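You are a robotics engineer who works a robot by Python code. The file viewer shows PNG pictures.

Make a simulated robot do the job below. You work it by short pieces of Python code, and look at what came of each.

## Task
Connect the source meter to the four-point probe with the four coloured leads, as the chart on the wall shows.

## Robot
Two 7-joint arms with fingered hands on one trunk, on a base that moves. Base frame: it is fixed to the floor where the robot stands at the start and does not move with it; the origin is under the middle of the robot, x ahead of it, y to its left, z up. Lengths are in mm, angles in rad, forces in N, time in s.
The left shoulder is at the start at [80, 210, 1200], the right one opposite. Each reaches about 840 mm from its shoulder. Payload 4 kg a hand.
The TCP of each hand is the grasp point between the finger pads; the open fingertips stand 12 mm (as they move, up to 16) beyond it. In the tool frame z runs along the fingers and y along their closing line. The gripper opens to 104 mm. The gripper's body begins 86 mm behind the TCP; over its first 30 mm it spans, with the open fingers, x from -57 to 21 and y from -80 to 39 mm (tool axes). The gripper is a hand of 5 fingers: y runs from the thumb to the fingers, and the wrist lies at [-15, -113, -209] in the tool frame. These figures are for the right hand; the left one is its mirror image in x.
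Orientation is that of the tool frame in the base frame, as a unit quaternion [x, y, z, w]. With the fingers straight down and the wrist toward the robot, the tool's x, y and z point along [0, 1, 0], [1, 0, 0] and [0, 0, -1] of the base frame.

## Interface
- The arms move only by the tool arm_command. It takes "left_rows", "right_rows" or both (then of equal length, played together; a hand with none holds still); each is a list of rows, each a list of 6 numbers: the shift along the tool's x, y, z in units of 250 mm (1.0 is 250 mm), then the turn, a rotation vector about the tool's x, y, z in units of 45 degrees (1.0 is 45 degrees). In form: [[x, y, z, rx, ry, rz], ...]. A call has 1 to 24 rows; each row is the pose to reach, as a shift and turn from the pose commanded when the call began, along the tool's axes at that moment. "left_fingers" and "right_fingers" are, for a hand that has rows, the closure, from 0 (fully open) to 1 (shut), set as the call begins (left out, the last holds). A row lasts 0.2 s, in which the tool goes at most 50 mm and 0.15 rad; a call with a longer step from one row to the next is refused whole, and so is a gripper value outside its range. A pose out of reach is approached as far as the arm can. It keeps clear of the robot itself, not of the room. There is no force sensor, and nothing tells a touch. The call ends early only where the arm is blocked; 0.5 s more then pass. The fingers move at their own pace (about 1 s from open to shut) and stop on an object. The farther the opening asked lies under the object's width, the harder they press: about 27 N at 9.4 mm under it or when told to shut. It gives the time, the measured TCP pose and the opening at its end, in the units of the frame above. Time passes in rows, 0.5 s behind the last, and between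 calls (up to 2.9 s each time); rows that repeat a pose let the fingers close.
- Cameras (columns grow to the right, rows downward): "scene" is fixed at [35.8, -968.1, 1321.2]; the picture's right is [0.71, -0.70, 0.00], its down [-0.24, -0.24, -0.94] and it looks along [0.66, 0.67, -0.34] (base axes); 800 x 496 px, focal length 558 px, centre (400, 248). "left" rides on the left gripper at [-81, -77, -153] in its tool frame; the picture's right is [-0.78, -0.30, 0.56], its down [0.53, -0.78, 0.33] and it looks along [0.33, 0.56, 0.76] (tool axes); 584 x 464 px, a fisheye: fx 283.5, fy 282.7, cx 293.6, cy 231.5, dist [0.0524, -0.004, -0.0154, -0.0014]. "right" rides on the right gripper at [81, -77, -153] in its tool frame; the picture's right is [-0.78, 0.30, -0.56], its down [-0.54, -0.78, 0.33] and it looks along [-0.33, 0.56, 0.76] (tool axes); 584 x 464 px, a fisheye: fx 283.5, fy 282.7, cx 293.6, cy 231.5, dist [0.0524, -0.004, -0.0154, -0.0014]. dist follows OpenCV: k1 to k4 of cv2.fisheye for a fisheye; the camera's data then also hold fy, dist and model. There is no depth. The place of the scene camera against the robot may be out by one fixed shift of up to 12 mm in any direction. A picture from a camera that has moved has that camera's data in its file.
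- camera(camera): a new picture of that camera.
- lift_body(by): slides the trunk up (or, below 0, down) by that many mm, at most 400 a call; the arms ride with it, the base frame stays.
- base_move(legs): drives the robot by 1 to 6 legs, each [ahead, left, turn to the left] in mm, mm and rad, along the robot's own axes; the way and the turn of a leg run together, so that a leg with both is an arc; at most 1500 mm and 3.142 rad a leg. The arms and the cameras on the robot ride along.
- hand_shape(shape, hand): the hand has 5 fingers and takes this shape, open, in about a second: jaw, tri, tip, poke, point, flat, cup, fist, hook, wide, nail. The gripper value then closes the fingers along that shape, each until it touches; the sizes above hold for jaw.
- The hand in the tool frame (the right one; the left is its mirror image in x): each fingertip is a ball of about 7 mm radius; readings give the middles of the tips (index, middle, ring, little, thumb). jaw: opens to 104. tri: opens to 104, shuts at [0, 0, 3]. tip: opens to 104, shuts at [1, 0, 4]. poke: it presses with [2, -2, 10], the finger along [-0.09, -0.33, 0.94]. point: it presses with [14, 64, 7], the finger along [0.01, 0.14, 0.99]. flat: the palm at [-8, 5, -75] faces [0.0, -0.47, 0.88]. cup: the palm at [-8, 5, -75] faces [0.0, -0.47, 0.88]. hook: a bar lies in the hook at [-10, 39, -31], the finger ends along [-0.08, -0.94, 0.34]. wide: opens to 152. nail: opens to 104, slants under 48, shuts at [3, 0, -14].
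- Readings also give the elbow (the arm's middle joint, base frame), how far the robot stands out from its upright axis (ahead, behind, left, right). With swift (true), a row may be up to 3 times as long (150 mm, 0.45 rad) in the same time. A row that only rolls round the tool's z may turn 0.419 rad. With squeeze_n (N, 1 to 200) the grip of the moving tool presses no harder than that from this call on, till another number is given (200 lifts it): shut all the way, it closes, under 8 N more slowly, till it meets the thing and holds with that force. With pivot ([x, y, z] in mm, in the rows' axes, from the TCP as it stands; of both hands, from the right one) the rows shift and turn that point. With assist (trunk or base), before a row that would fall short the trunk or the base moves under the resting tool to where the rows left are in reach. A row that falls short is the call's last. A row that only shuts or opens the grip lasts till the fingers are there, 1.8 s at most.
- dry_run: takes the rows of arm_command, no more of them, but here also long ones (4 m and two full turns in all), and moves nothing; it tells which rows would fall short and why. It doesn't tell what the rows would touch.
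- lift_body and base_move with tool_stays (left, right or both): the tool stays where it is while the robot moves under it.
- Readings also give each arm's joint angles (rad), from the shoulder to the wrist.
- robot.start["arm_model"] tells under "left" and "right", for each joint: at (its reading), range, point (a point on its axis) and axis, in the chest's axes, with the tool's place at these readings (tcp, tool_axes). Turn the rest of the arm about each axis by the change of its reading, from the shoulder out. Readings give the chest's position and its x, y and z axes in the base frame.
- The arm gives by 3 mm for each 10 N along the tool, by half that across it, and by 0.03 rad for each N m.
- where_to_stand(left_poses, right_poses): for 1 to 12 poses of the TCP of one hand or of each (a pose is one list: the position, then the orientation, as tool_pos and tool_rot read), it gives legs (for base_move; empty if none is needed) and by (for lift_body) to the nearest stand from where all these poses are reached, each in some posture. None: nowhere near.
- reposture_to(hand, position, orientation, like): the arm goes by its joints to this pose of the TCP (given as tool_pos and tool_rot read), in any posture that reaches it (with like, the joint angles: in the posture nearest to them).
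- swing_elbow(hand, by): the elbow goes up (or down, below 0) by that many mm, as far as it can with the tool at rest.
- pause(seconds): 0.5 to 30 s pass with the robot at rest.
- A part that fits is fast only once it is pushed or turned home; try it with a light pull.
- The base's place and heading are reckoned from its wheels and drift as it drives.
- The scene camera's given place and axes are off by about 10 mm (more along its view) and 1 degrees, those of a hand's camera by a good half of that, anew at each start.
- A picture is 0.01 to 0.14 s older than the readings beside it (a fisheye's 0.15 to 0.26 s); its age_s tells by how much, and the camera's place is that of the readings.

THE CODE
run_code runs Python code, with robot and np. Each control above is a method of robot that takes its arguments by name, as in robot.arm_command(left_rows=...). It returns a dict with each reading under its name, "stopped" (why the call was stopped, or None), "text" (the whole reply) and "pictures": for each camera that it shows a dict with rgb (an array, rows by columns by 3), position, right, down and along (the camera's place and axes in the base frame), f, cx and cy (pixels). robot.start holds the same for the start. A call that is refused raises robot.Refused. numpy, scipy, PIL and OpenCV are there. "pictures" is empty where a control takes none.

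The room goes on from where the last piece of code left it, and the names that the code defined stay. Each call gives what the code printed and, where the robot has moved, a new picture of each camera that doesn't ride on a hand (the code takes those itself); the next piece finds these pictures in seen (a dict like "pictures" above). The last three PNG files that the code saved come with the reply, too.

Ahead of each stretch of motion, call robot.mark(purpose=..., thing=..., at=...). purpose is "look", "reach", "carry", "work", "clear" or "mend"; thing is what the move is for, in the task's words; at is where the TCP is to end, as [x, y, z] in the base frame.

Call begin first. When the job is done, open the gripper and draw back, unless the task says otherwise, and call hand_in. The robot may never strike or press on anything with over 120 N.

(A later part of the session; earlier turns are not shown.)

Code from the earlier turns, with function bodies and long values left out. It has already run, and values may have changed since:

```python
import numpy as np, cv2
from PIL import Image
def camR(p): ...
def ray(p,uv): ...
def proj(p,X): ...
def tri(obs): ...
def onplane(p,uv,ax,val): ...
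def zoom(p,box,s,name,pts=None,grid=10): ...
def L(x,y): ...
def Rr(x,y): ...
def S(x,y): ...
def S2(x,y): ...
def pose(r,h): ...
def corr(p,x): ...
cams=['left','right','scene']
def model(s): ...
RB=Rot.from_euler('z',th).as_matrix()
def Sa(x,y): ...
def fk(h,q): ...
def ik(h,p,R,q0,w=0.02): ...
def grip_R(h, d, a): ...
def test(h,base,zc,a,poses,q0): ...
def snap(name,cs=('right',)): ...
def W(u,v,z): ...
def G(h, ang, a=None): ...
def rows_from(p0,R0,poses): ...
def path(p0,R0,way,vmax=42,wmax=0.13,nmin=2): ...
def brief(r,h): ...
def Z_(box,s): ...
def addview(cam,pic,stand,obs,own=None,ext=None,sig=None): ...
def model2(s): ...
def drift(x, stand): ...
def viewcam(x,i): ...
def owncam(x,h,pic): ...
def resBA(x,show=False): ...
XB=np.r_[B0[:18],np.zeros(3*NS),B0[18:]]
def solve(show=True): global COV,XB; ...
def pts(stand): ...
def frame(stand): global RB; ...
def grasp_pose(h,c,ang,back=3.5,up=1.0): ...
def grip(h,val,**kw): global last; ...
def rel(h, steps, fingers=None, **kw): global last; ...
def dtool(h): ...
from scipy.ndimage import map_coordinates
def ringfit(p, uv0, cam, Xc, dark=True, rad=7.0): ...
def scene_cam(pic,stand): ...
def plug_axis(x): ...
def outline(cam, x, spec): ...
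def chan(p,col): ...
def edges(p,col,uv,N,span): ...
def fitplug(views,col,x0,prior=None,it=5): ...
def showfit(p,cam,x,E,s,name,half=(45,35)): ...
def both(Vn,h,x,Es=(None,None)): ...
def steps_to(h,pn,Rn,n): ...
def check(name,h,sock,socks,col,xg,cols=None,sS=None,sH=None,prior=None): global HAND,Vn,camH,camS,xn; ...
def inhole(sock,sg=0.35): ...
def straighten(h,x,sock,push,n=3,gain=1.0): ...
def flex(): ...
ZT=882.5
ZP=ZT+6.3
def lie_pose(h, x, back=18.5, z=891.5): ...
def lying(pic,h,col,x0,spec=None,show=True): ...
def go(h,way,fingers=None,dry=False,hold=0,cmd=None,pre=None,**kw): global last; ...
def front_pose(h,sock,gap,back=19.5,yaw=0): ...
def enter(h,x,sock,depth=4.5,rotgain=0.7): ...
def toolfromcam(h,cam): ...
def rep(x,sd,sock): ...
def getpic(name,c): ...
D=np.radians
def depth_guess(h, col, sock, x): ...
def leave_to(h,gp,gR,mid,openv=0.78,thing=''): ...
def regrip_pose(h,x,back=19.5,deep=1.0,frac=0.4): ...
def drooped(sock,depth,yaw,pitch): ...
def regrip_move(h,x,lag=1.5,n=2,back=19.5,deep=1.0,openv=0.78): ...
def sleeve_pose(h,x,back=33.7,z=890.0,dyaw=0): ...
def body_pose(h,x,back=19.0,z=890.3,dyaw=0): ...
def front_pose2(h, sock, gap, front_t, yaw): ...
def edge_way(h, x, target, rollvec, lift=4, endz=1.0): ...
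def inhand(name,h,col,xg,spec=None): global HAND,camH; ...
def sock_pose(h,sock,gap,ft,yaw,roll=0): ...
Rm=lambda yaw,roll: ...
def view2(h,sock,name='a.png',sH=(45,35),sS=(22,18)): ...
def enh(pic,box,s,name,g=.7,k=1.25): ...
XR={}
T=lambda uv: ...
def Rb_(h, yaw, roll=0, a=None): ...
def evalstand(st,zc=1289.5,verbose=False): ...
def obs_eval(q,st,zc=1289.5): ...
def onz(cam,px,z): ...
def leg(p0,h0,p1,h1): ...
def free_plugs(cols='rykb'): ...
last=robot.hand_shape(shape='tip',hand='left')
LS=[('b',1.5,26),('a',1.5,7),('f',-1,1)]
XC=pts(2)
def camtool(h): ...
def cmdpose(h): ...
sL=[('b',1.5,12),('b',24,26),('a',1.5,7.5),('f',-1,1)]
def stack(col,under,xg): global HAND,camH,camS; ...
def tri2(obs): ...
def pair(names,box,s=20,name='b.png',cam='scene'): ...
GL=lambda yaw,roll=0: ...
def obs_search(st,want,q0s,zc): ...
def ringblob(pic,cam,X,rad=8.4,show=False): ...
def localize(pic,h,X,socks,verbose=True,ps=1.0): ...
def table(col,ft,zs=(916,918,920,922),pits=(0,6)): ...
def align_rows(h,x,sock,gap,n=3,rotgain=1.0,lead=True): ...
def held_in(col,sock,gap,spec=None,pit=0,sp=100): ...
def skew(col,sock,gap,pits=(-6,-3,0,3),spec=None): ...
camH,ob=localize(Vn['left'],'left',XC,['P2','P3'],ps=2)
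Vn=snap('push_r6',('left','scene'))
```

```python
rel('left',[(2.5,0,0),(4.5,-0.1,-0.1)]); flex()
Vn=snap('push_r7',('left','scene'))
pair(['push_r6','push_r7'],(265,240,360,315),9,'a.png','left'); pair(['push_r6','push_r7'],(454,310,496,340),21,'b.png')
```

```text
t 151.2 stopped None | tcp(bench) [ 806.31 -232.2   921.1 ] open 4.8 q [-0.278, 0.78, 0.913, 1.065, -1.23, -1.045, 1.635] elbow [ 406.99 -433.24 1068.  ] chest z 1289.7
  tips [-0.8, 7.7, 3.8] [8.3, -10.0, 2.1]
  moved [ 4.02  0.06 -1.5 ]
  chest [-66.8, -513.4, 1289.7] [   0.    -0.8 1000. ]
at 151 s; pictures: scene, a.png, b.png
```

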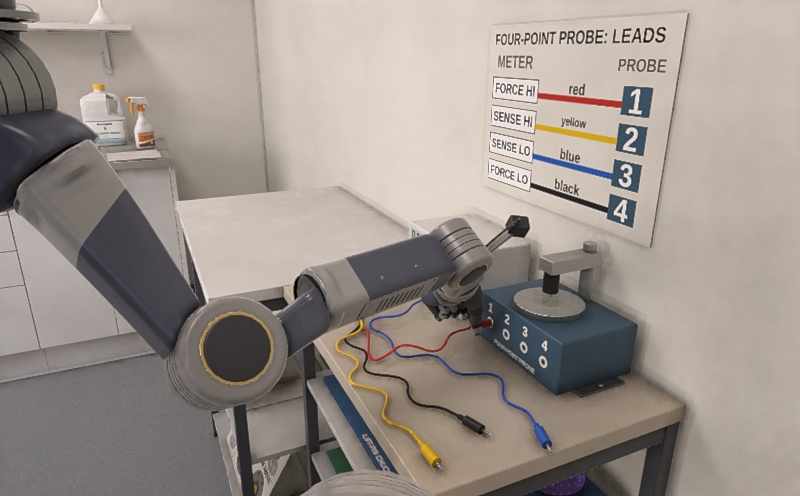

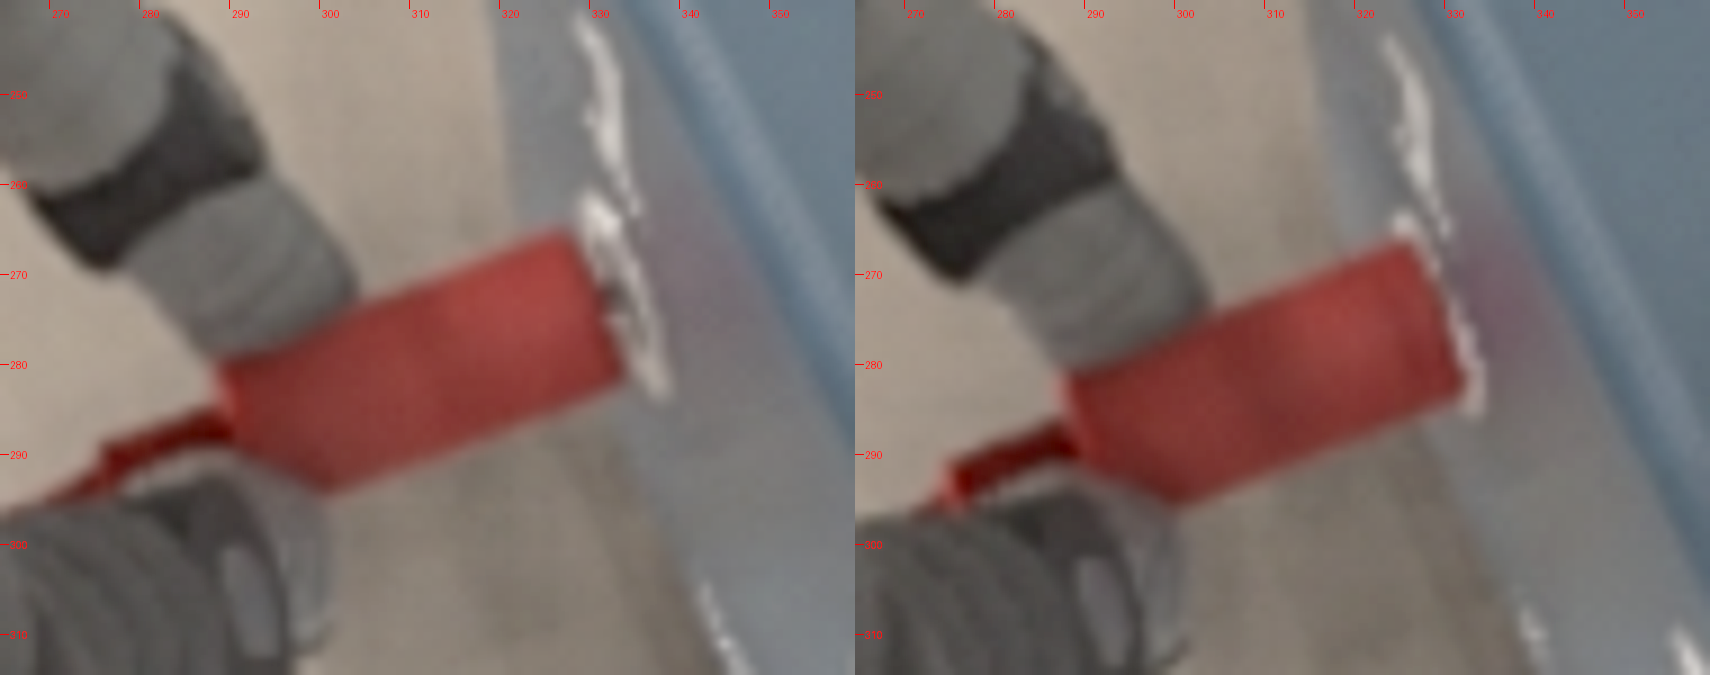

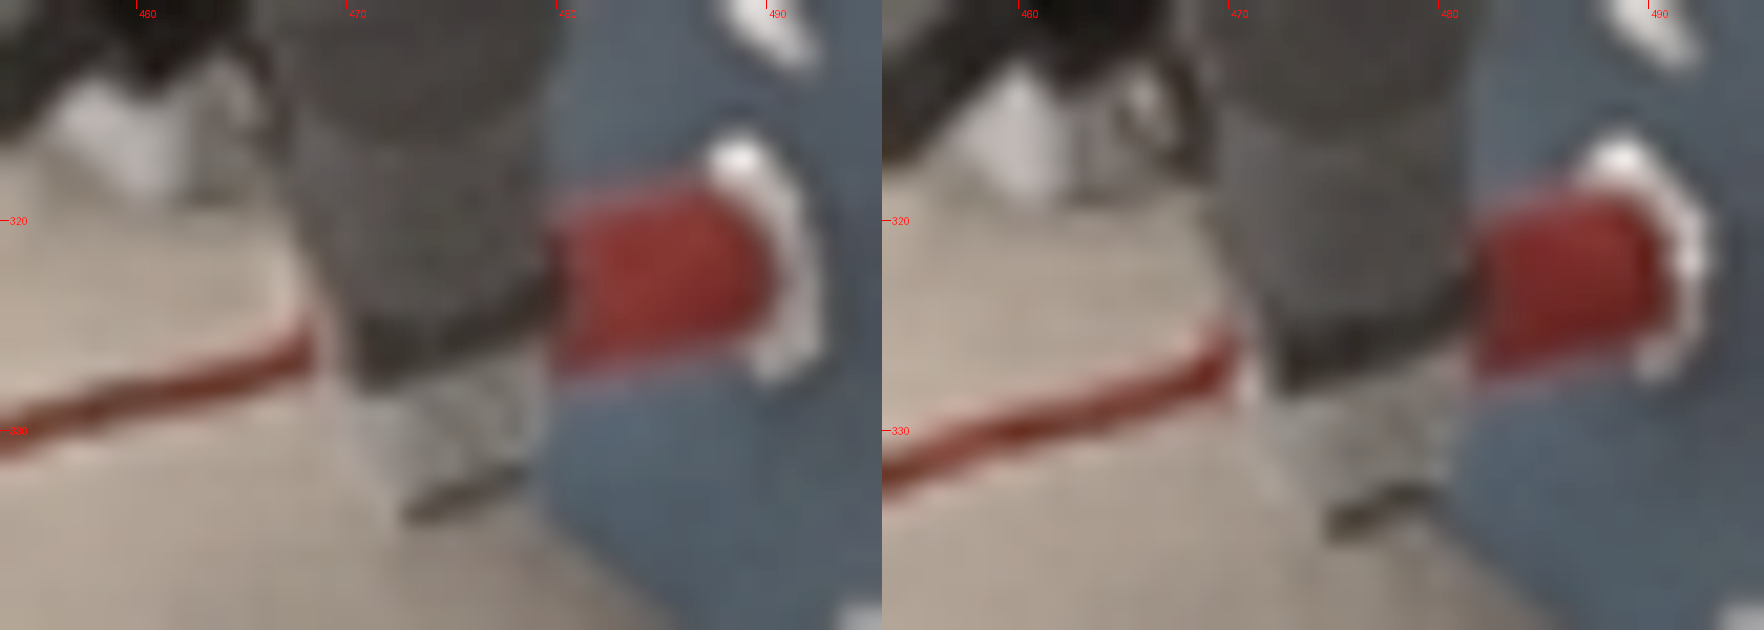

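```python
robot.mark(purpose='work',thing='red lead, light pull at probe socket 1',at=list(pose(last,'left')[0]+RB@[3,0,-3]))
rel('left',[(-1,0,-0.5),(0,0,-3.2)],fingers=0.80); flex()
rel('left',[(0,0,0),(0,0,0),(0,0,0),(-2.5,0,0),(-4.5,0,0)],fingers=1.0,squeeze_n=12); flex()
Vn=snap('pull_r3',('left','scene'))
pair(['push_r7','pull_r3'],(260,240,355,315),9,'a.png','left'); pair(['push_r7','pull_r3'],(454,310,496,340),21,'b.png')
```

```text
t 152.3 stopped None | tcp(bench) [ 811.58 -234.46  918.9 ] open 22.6 q [-0.284, 0.791, 0.937, 1.054, -1.25, -1.023, 1.641] elbow [ 407.25 -437.82 1071.5 ] chest z 1289.3
  tips [-0.4, 18.3, 4.3] [-0.3, -19.0, 2.8]
  moved [ 5.27 -2.26 -2.2 ]
  chest [-64.2, -513.8, 1289.3] [   1.6   -1.5 1000. ]
t 154.6 stopped None | tcp(bench) [ 809.1  -235.56  917.2 ] open 9.6 q [-0.298, 0.777, 0.941, 1.077, -1.237, -1.025, 1.634] elbow [ 405.18 -437.39 1065.8 ] chest z 1290.8
  tips [-1.8, 10.1, 3.9] [-1.4, -10.1, 2.8]
  moved [-2.47 -1.1  -1.7 ]
  chest [-62.3, -514.5, 1290.8] [   3.5   -1.9 1000. ]
at 155 s; pictures: scene, a.png, b.png
```

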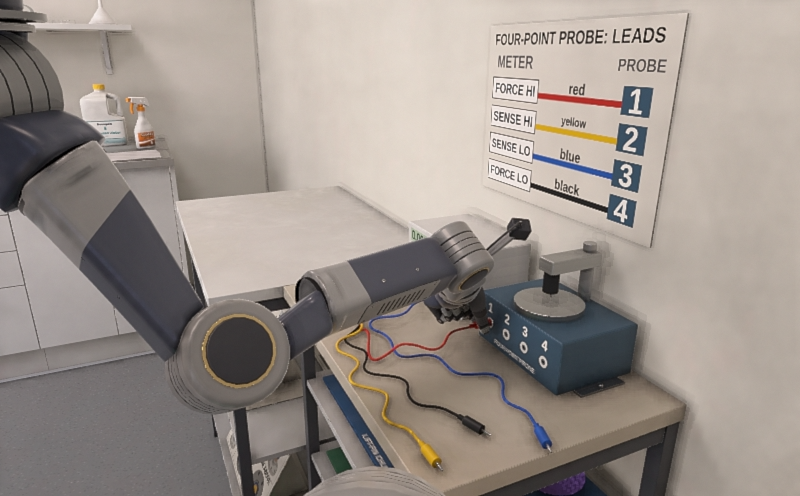

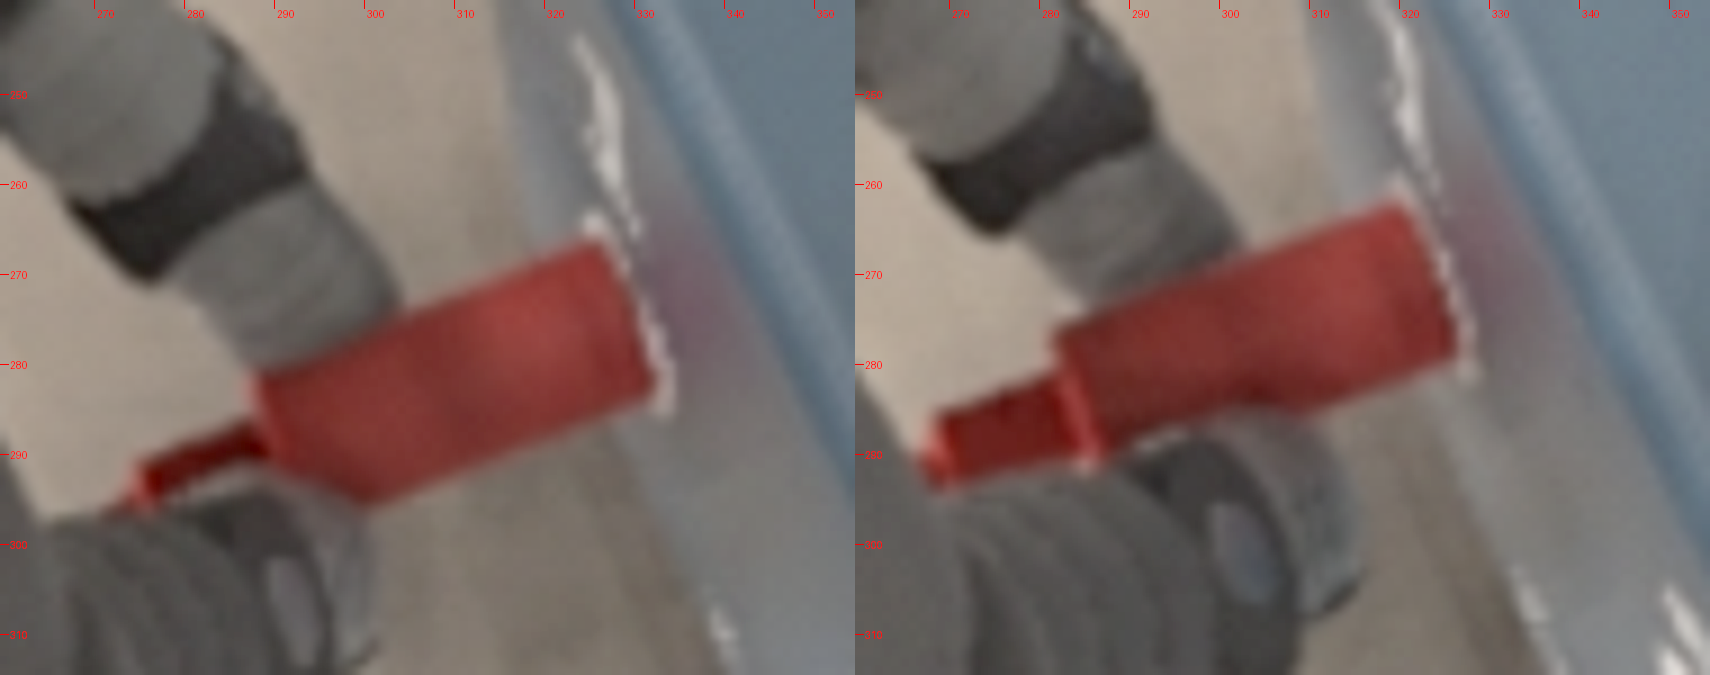

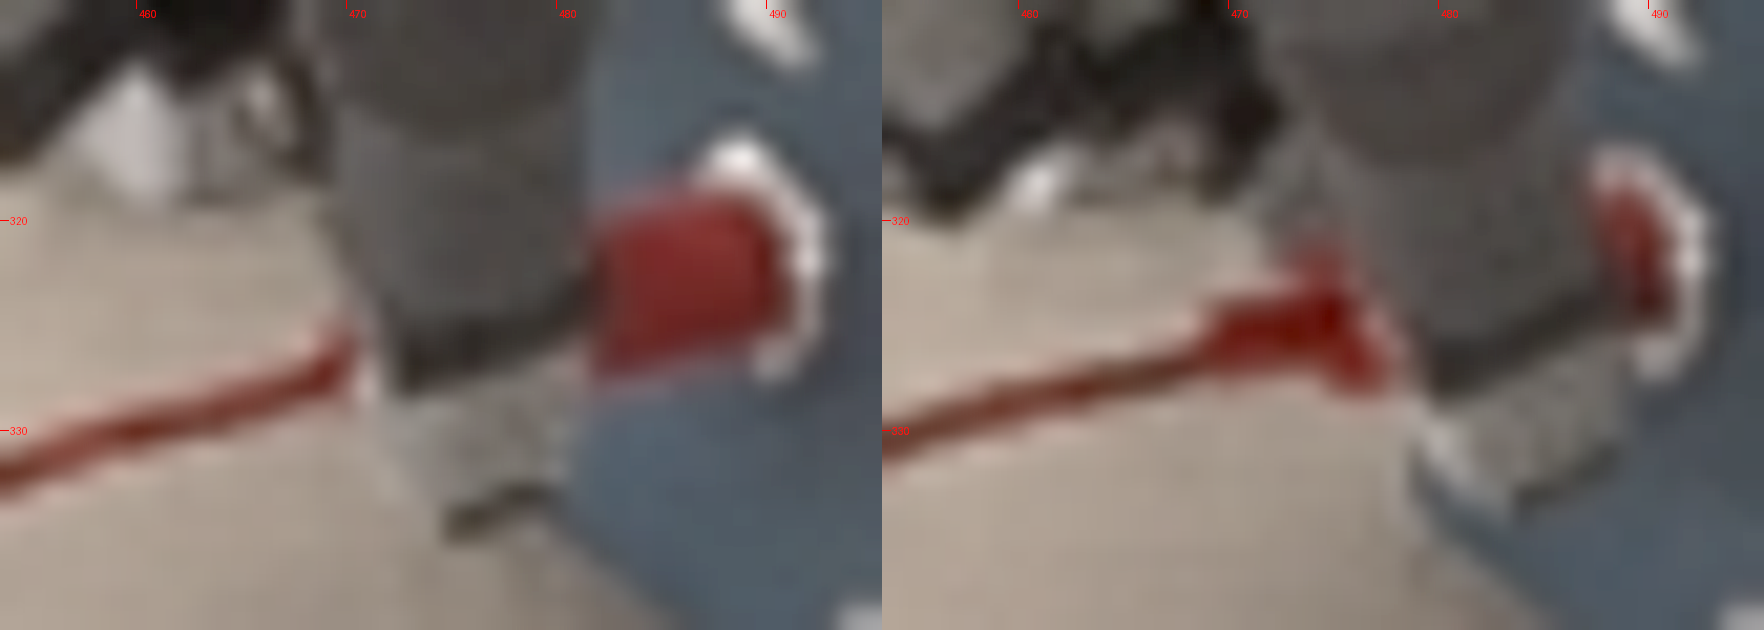

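```python
free_plugs('y')
gp,gR=body_pose('left',XR['y'],back=21)
p,R=pose(last,'left')
robot.mark(purpose='reach',thing='yellow lead, probe end',at=list(gp))
go('left',[(p+RB@[-10,0,28],R),(W(715,-345,965),GL(-45)),(gp+[0,0,24],gR)],vmax=38,pre=[(p,R)],fingers=0.78); flex()
Vn=snap('hov_y2',('left','scene'))
Image.fromarray(Vn['left']['rgb']).resize((1168,928),Image.BICUBIC).save('b.png')
XR['y']=lying(Vn['left'],'left','y',XR['y'],spec=LS)
def edge_u(h,vs):
    c=cams.index(h); cam=corr(Vn[h],XB[6*c:6*c+6]); I=Vn[h]['rgb'].astype(float).mean(2); us=np.arange(582,596,.25); out=[]
    for v in vs:
        pr=np.mean([map_coordinates(I,proj(cam,np.array([W(u,v+dv,ZT) for u in us])).T[::-1],order=1) for dv in (-2,0,2)],0); out.append(us[np.argmax(pr)])
    print('edge highlight',out); return out
edge_u('left',(-475,-460,-445,-410)); print(camtool('left')[0]@RB)
zoom(Vn['scene'],(470,300,520,345),16,'c.png')
```

```text
y [ 619.56 -448.7   888.8 ] -89.5278436201442
t 159.9 stopped None | tcp(bench) [ 618.28 -421.81  914.3 ] open 22.8 q [-0.684, 0.021, 0.969, 1.848, 0.415, -1.204, 0.112] elbow [ 221.23 -325.72  990.7 ] chest z 1291.0
  tips [0.7, 19.1, 4.4] [0.2, -19.4, 2.6]
  rows 20 err [-1.39  3.61  0.  ] [ 0.36  0.48 -0.02]
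  chest [-64.8, -512.9, 1291.0] [   1.3   -1.1 1000. ]
lying [ 619.91 -451.37  888.8 ] -88.90299009220307 rms 0.17460613252313154
edge highlight [589.5, 589.25, 589.5, 588.75]
[ 620.04 -423.33  915.86]
at 160 s; pictures: scene, b.png, a.png, c.png
```

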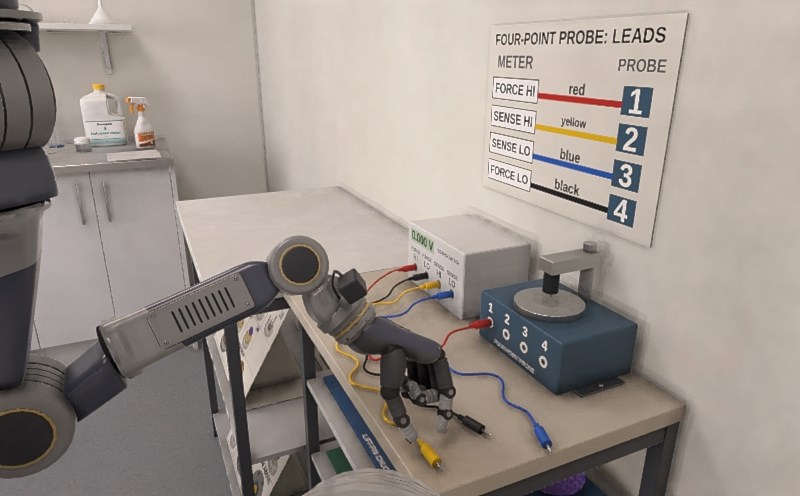

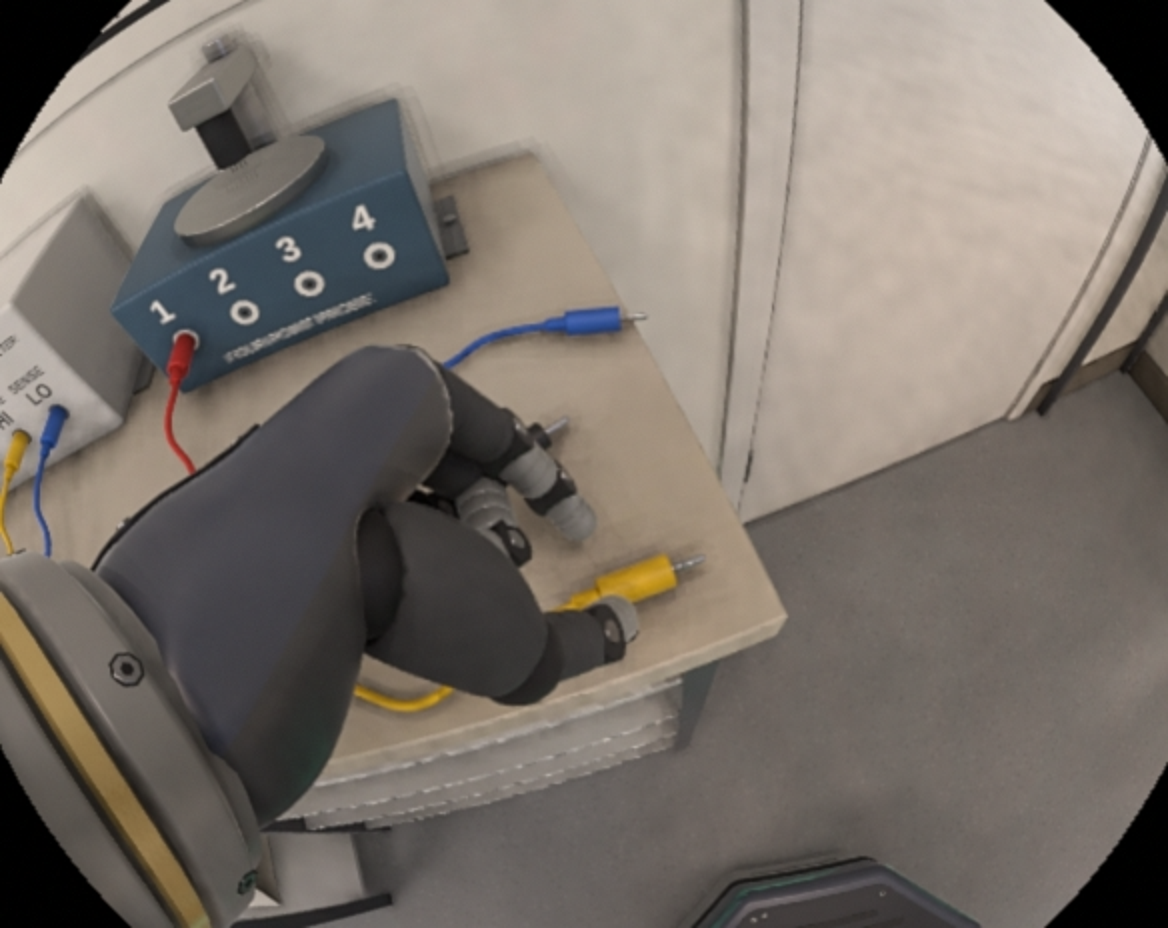

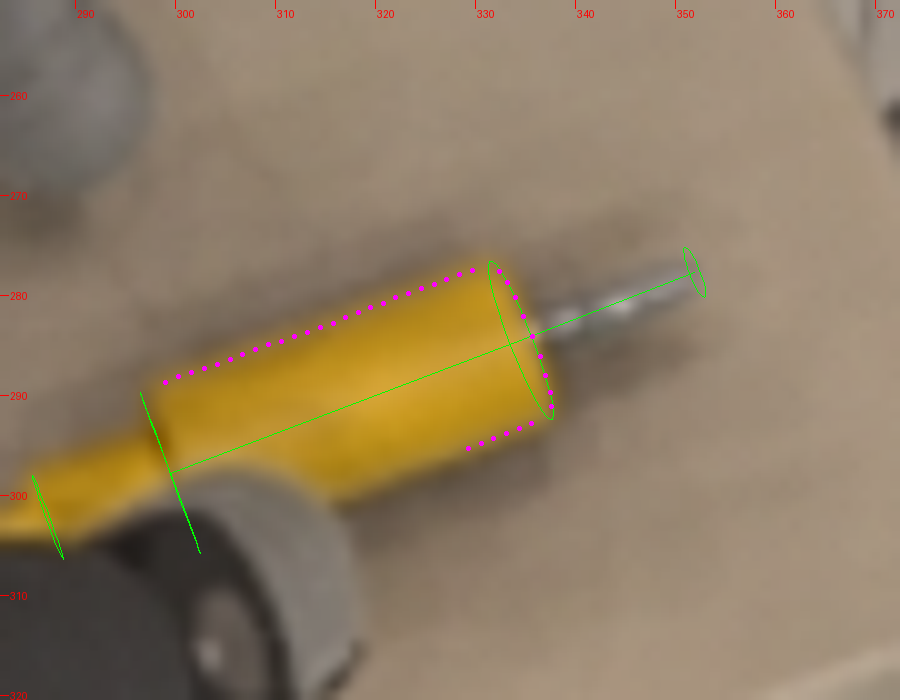

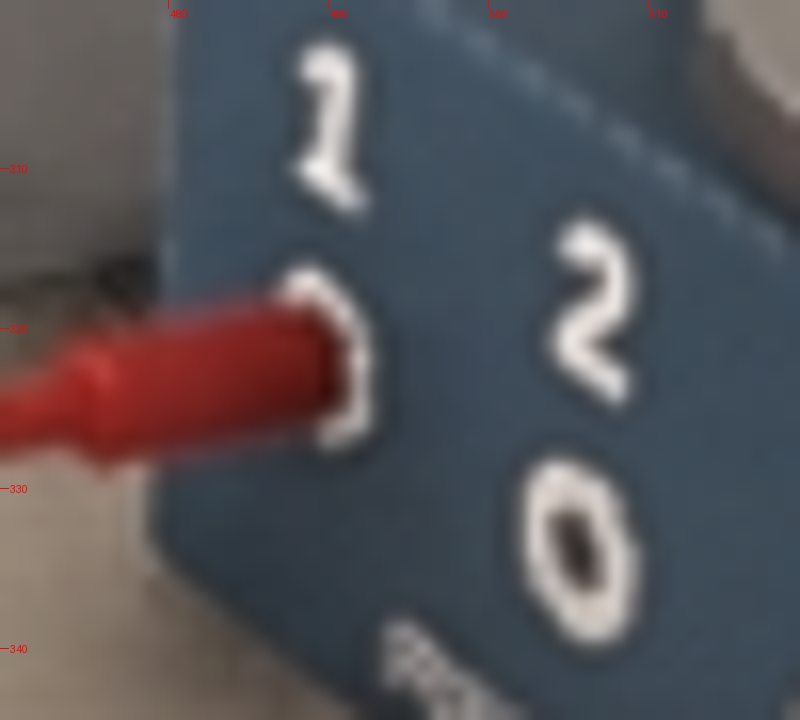

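```python
gp,gR=body_pose('left',XR['y'],back=21,z=890.3)
robot.mark(purpose='reach',thing='yellow lead, probe end',at=list(gp))
go('left',[(gp+[0,0,9],gR),(gp,gR)],vmax=12,cmd=camtool('left'),fingers=0.80)
grip('left',1.0,squeeze_n=4); flex()
Vn=snap('pin_y2',('left','scene'))
xp=lying(Vn['left'],'left','y',XR['y'],spec=sL)
HAND='left'; camH=corr(Vn['left'],XB[0:6]); rep(xp,np.zeros(5),XC['P2']); print(camtool('left')[0]@RB)
e=edge_u('left',(-478,-470,-460))
way=edge_way('left',xp,(-29.5,0),-D(17)*RB[:,1],lift=5,endz=2.5); go('left',way,dry=True,vmax=12,wmax=.1)
zoom(Vn['scene'],(385,405,465,485),11,'b.png')
```

```text
t 160.9 stopped None | tcp(bench) [ 618.34 -428.8   892.  ] open 21.4 q [-0.709, -0.04, 0.93, 1.794, 0.435, -1.082, 0.15] elbow [ 208.38 -307.91  989.6 ] chest z 1290.9
  tips [-0.2, 18.0, 4.6] [-1.1, -17.8, 2.6]
  rows 3 err [-1.43 -0.71  1.7 ] [ 0.05 -0.02 -0.03]
t 161.6 stopped None | tcp(bench) [ 618.42 -429.3   891.7 ] open 5.7 q [-0.709, -0.038, 0.93, 1.794, 0.435, -1.084, 0.15] elbow [ 211.86 -311.12  993.4 ] chest z 1290.8
  tips [-0.9, 11.2, 5.2] [-1.0, -13.2, 4.2]
  chest [-67.3, -513.0, 1290.8] [   0.5   -0.8 1000. ]
lying [ 619.38 -451.03  888.8 ] -88.91904199768699 rms 0.15465003942289576
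front [ 619.38 -451.03  888.8 ] yaw/pitch deg [-88.92  -0.  ] sd [0. 0. 0.] [0. 0.]
  socket-tip [213.88 185.6   30.83]
  in hand: pinch 19.5 behind front, plug -4.1 deep, 1.6 to finger side; dir [-0.88 -0.    0.47] | tool by camera - reading [-0.13 -0.47  2.77]
[ 618.28 -429.77  894.47]
edge highlight [588.5, 588.5, 588.25]
3 every row is in reach
left fingertips at the last pose, as now bent (base frame): [[418.0, -609.0, 892.0], [404.0, -568.0, 926.0], [407.0, -550.0, 926.0], [410.0, -538.0, 926.0], [396.0, -602.0, 886.0]]
at 162 s; pictures: scene, a.png, b.png
```

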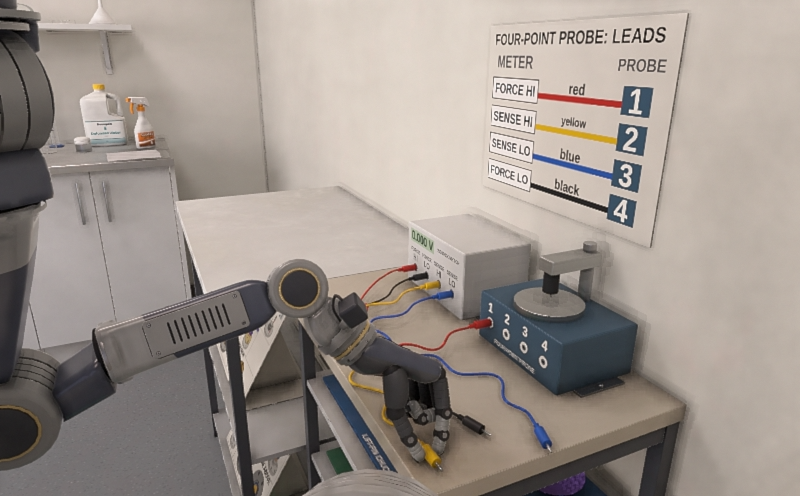

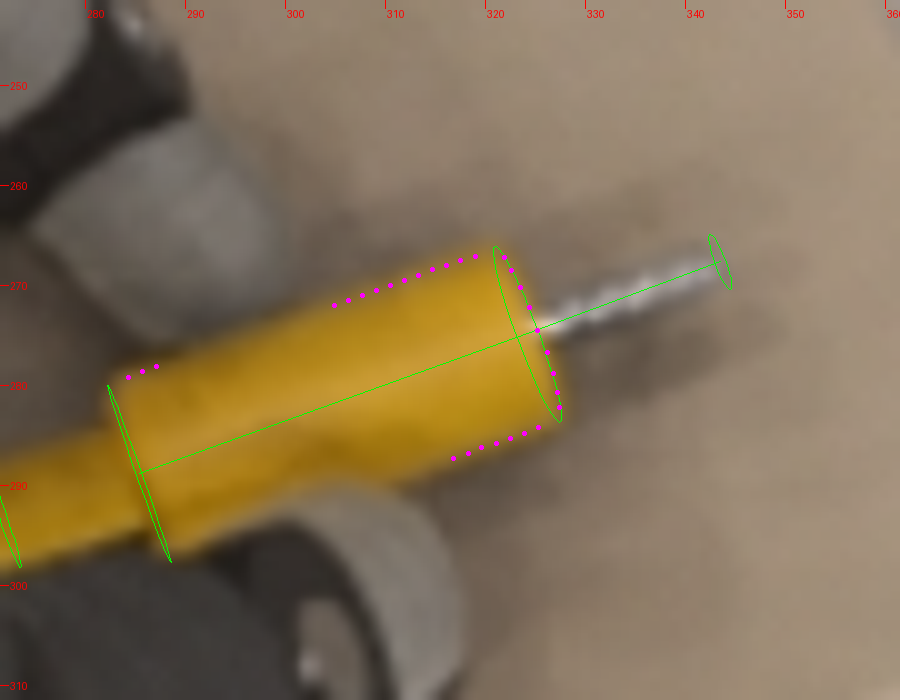

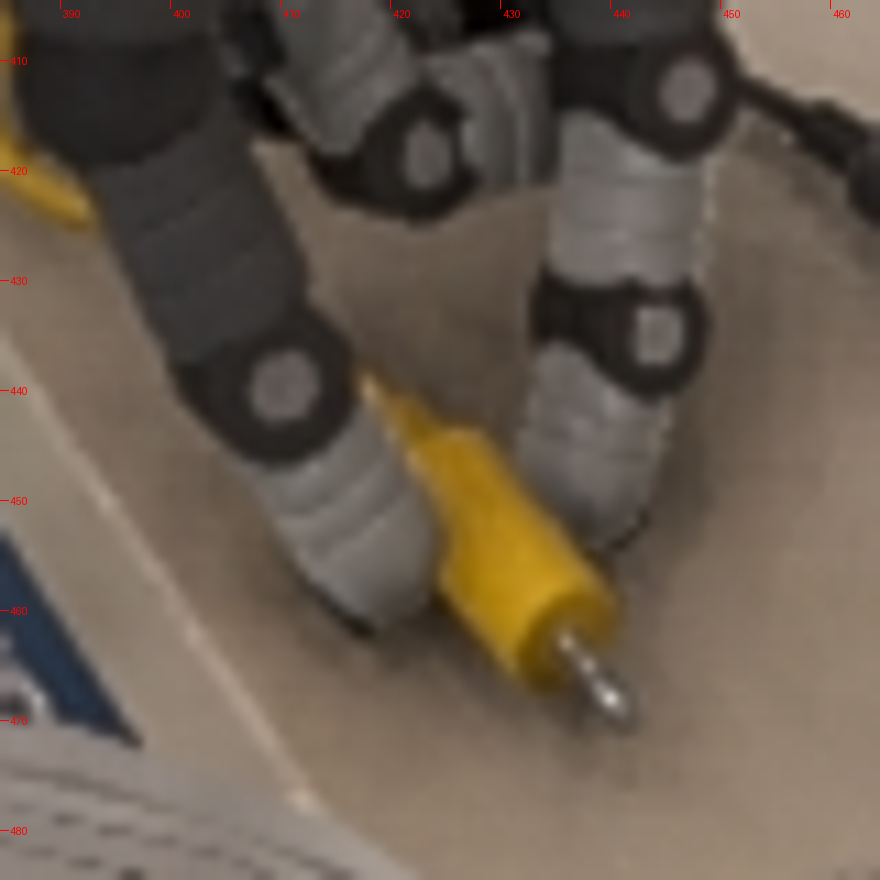

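```python
way=edge_way('left',xp,(-29.3,0),-D(17)*RB[:,1],lift=6.5,endz=3.2)
robot.mark(purpose='carry',thing='yellow lead, probe end (to the bench edge for a full grip)',at=list(way[-1][0]))
go('left',way,vmax=12,wmax=.1); flex()
Vn=snap('edge_y3',('left','scene'))
xe=lying(Vn['left'],'left','y',np.r_[xp[0]-29.3,xp[1],ZP,xp[3],0],spec=sL)
camH=corr(Vn['left'],XB[0:6]); rep(xe,np.zeros(5),XC['P2']); print(camtool('left')[0]@RB); e=edge_u('left',(-480,-474))
zoom(Vn['scene'],(365,405,445,485),11,'b.png')
```

```text
t 163.6 stopped None | tcp(bench) [ 586.25 -429.34  893.  ] open 0.6 q [-0.691, -0.445, 0.618, 1.888, 0.408, -0.473, 0.368] elbow [ 144.3  -212.51 1026.2 ] chest z 1289.3
  tips [-1.0, 9.8, 4.5] [-0.9, -11.6, 4.4]
  rows 4 err [-2.04 -0.04 -1.6 ] [-0.13  0.02  0.06]
  chest [-65.7, -512.7, 1289.3] [   1.    -0.8 1000. ]
lying [ 589.84 -450.19  888.79] -92.7217734946501 rms 0.22404816864992547
front [ 589.84 -450.19  888.79] yaw/pitch deg [-92.72  -0.  ] sd [0. 0. 0.] [0. 0.]
  socket-tip [244.35 184.75  30.83]
  in hand: pinch 19.2 behind front, plug -5.3 deep, 1.2 to finger side; dir [-0.89 -0.06  0.46] | tool by camera - reading [2.13 0.22 2.28]
[ 588.38 -429.12  895.28]
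edge highlight [589.75, 589.5]
at 164 s; pictures: scene, a.png, b.png
```

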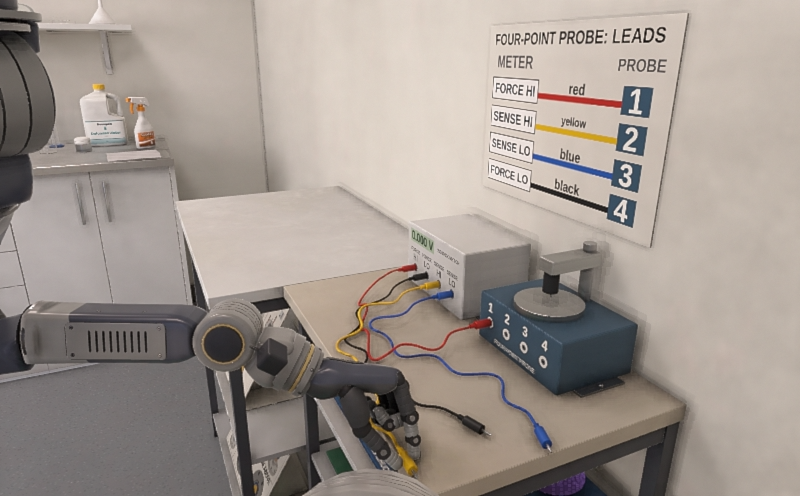

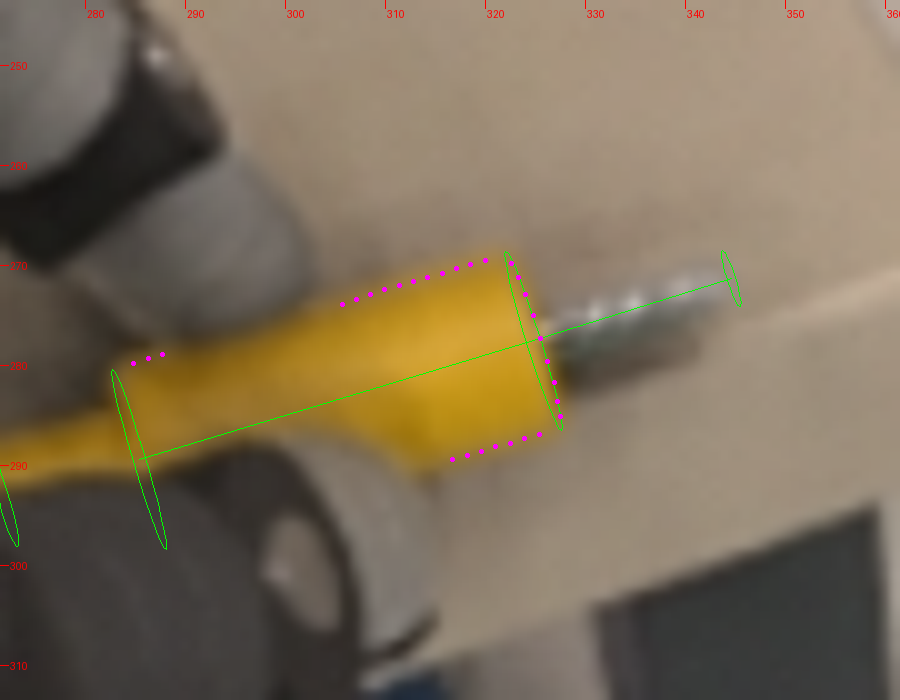

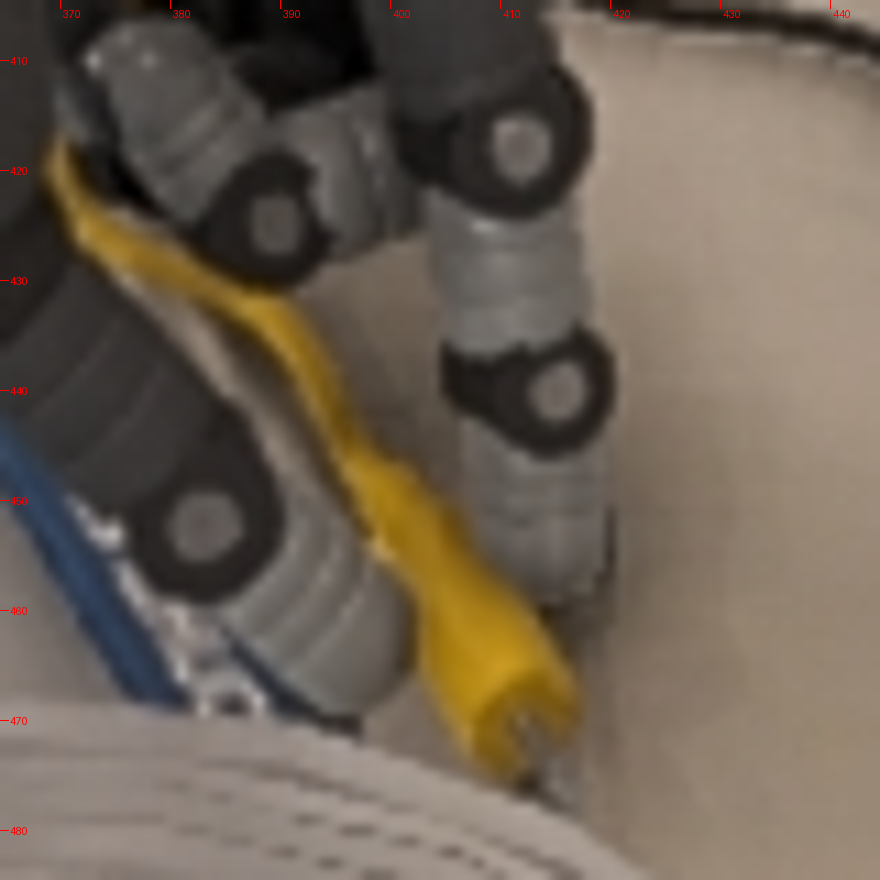

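```python
robot.mark(purpose='work',thing='yellow lead, probe end (seat it deeper in the pinch)',at=list(pose(last,'left')[0]+RB@[2,1,-5]))
rel('left',[(1.0,0.5,-2.5),(2.0,1.0,-4.3)],fingers=0.88); flex()
Vn=snap('edge_y4',('left','scene'))
xe=lying(Vn['left'],'left','y',xe,spec=sL)
camH=corr(Vn['left'],XB[0:6]); rep(xe,np.zeros(5),XC['P2']); print(camtool('left')[0]@RB); e=edge_u('left',(-480,-474))
pair(['edge_y3','edge_y4'],(370,425,430,485),14,'b.png')
```

```text
t 164.4 stopped None | tcp(bench) [ 589.78 -428.82  888.  ] open 12.7 q [-0.7, -0.442, 0.625, 1.868, 0.417, -0.457, 0.36] elbow [ 141.29 -210.62 1025.3 ] chest z 1289.2
  tips [-1.2, 14.3, 5.3] [-0.9, -15.4, 2.2]
  moved [ 3.53  0.52 -5.  ]
  chest [-65.3, -512.9, 1289.2] [   1.3   -1.  1000. ]
lying [ 591.84 -450.62  888.79] -91.13151776396464 rms 0.18672121567496683
front [ 591.84 -450.62  888.79] yaw/pitch deg [-91.13  -0.  ] sd [0. 0. 0.] [0. 0.]
  socket-tip [241.96 185.19  30.83]
  in hand: pinch 19.3 behind front, plug 0.1 deep, 1.9 to finger side; dir [-0.89 -0.04  0.46] | tool by camera - reading [ 1.02 -0.76  1.93]
[ 590.8  -429.58  889.93]
edge highlight [589.25, 589.0]
at 165 s; pictures: scene, a.png, b.png
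```

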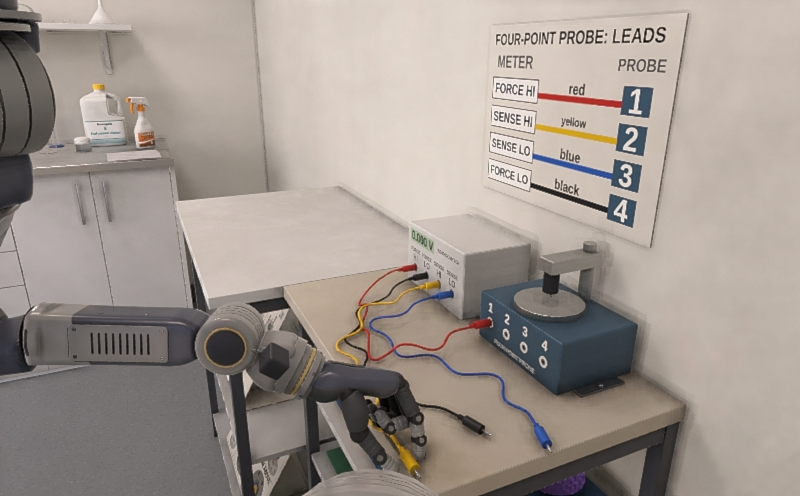

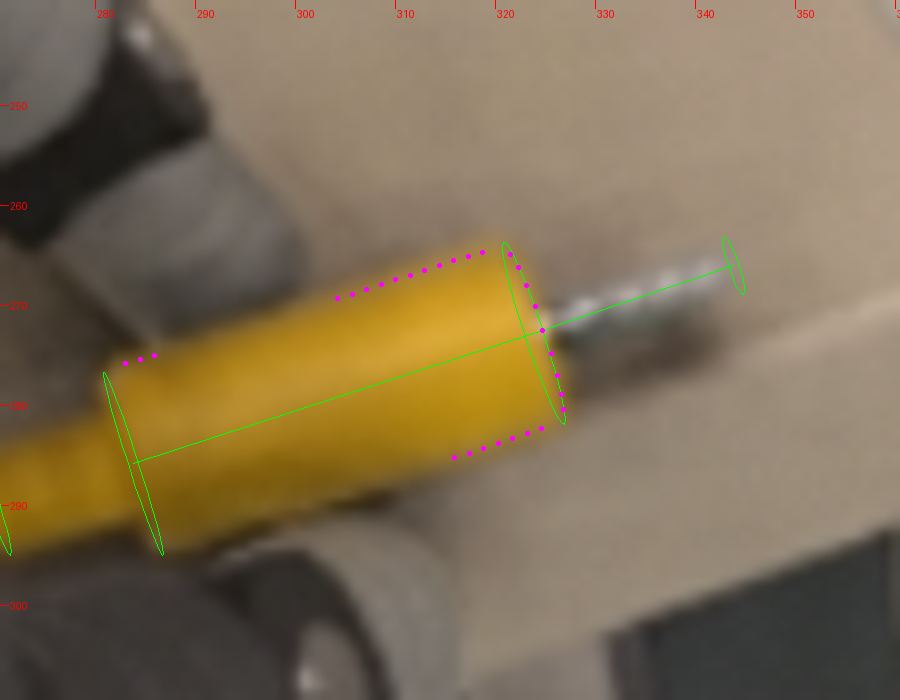

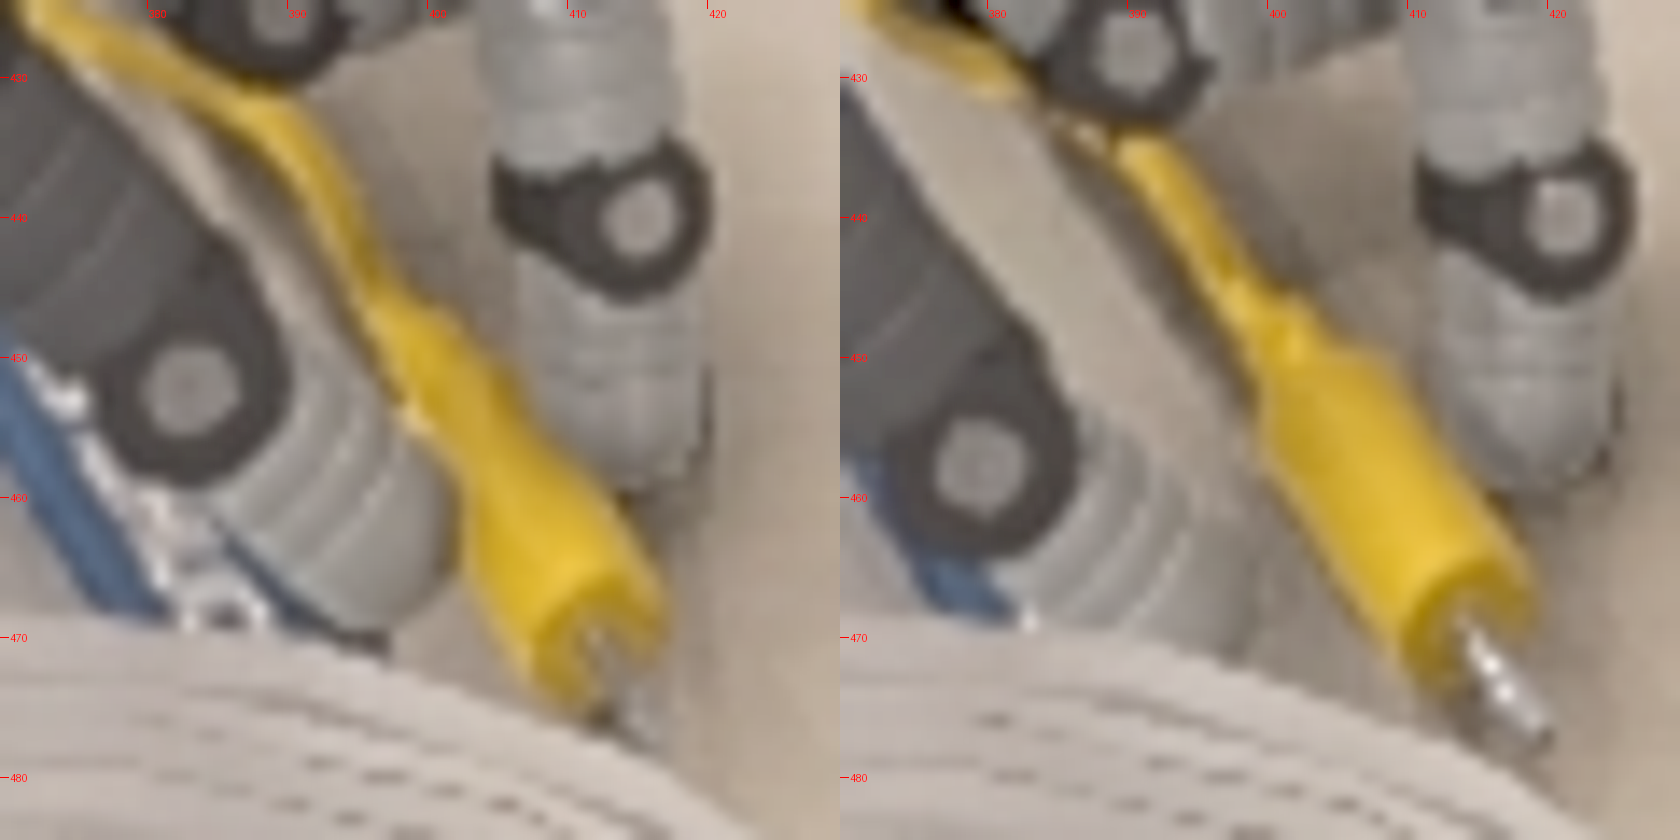

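```python
grip('left',1.0,squeeze_n=8); flex()
Vn=snap('edge_y5',('left','scene'))
xe=lying(Vn['left'],'left','y',xe,spec=sL)
camH=corr(Vn['left'],XB[0:6]); rep(xe,np.zeros(5),XC['P2'])
pair(['edge_y4','edge_y5'],(370,425,430,485),14,'b.png')
p,R=toolfromcam('left',camH); c,d=plug_axis(xe); ft=R.T@(c-p); dt=R.T@d; print(ft,dt)
```

```text
t 165.7 stopped None | tcp(bench) [ 588.03 -428.38  888.1 ] open 4.5 q [-0.698, -0.442, 0.623, 1.869, 0.417, -0.457, 0.36] elbow [ 141.29 -210.62 1025.3 ] chest z 1289.3
  tips [0.0, 10.0, 4.5] [0.8, -13.1, 2.6]
  chest [-65.9, -512.7, 1289.3] [   0.8   -0.8 1000. ]
lying [ 589.77 -452.01  888.8 ] -92.74273633924486 rms 0.13480048976073442
front [ 589.77 -452.01  888.8 ] yaw/pitch deg [-92.74  -0.  ] sd [0. 0. 0.] [0. 0.]
  socket-tip [244.42 186.57  30.83]
  in hand: pinch 19.8 behind front, plug -1.0 deep, 1.0 to finger side; dir [-0.89 -0.06  0.46] | tool by camera - reading [ 1.75 -2.    3.12]
[-17.98  -1.13  12.22] [-0.89 -0.06  0.46]
at 166 s; pictures: scene, a.png, b.png
```

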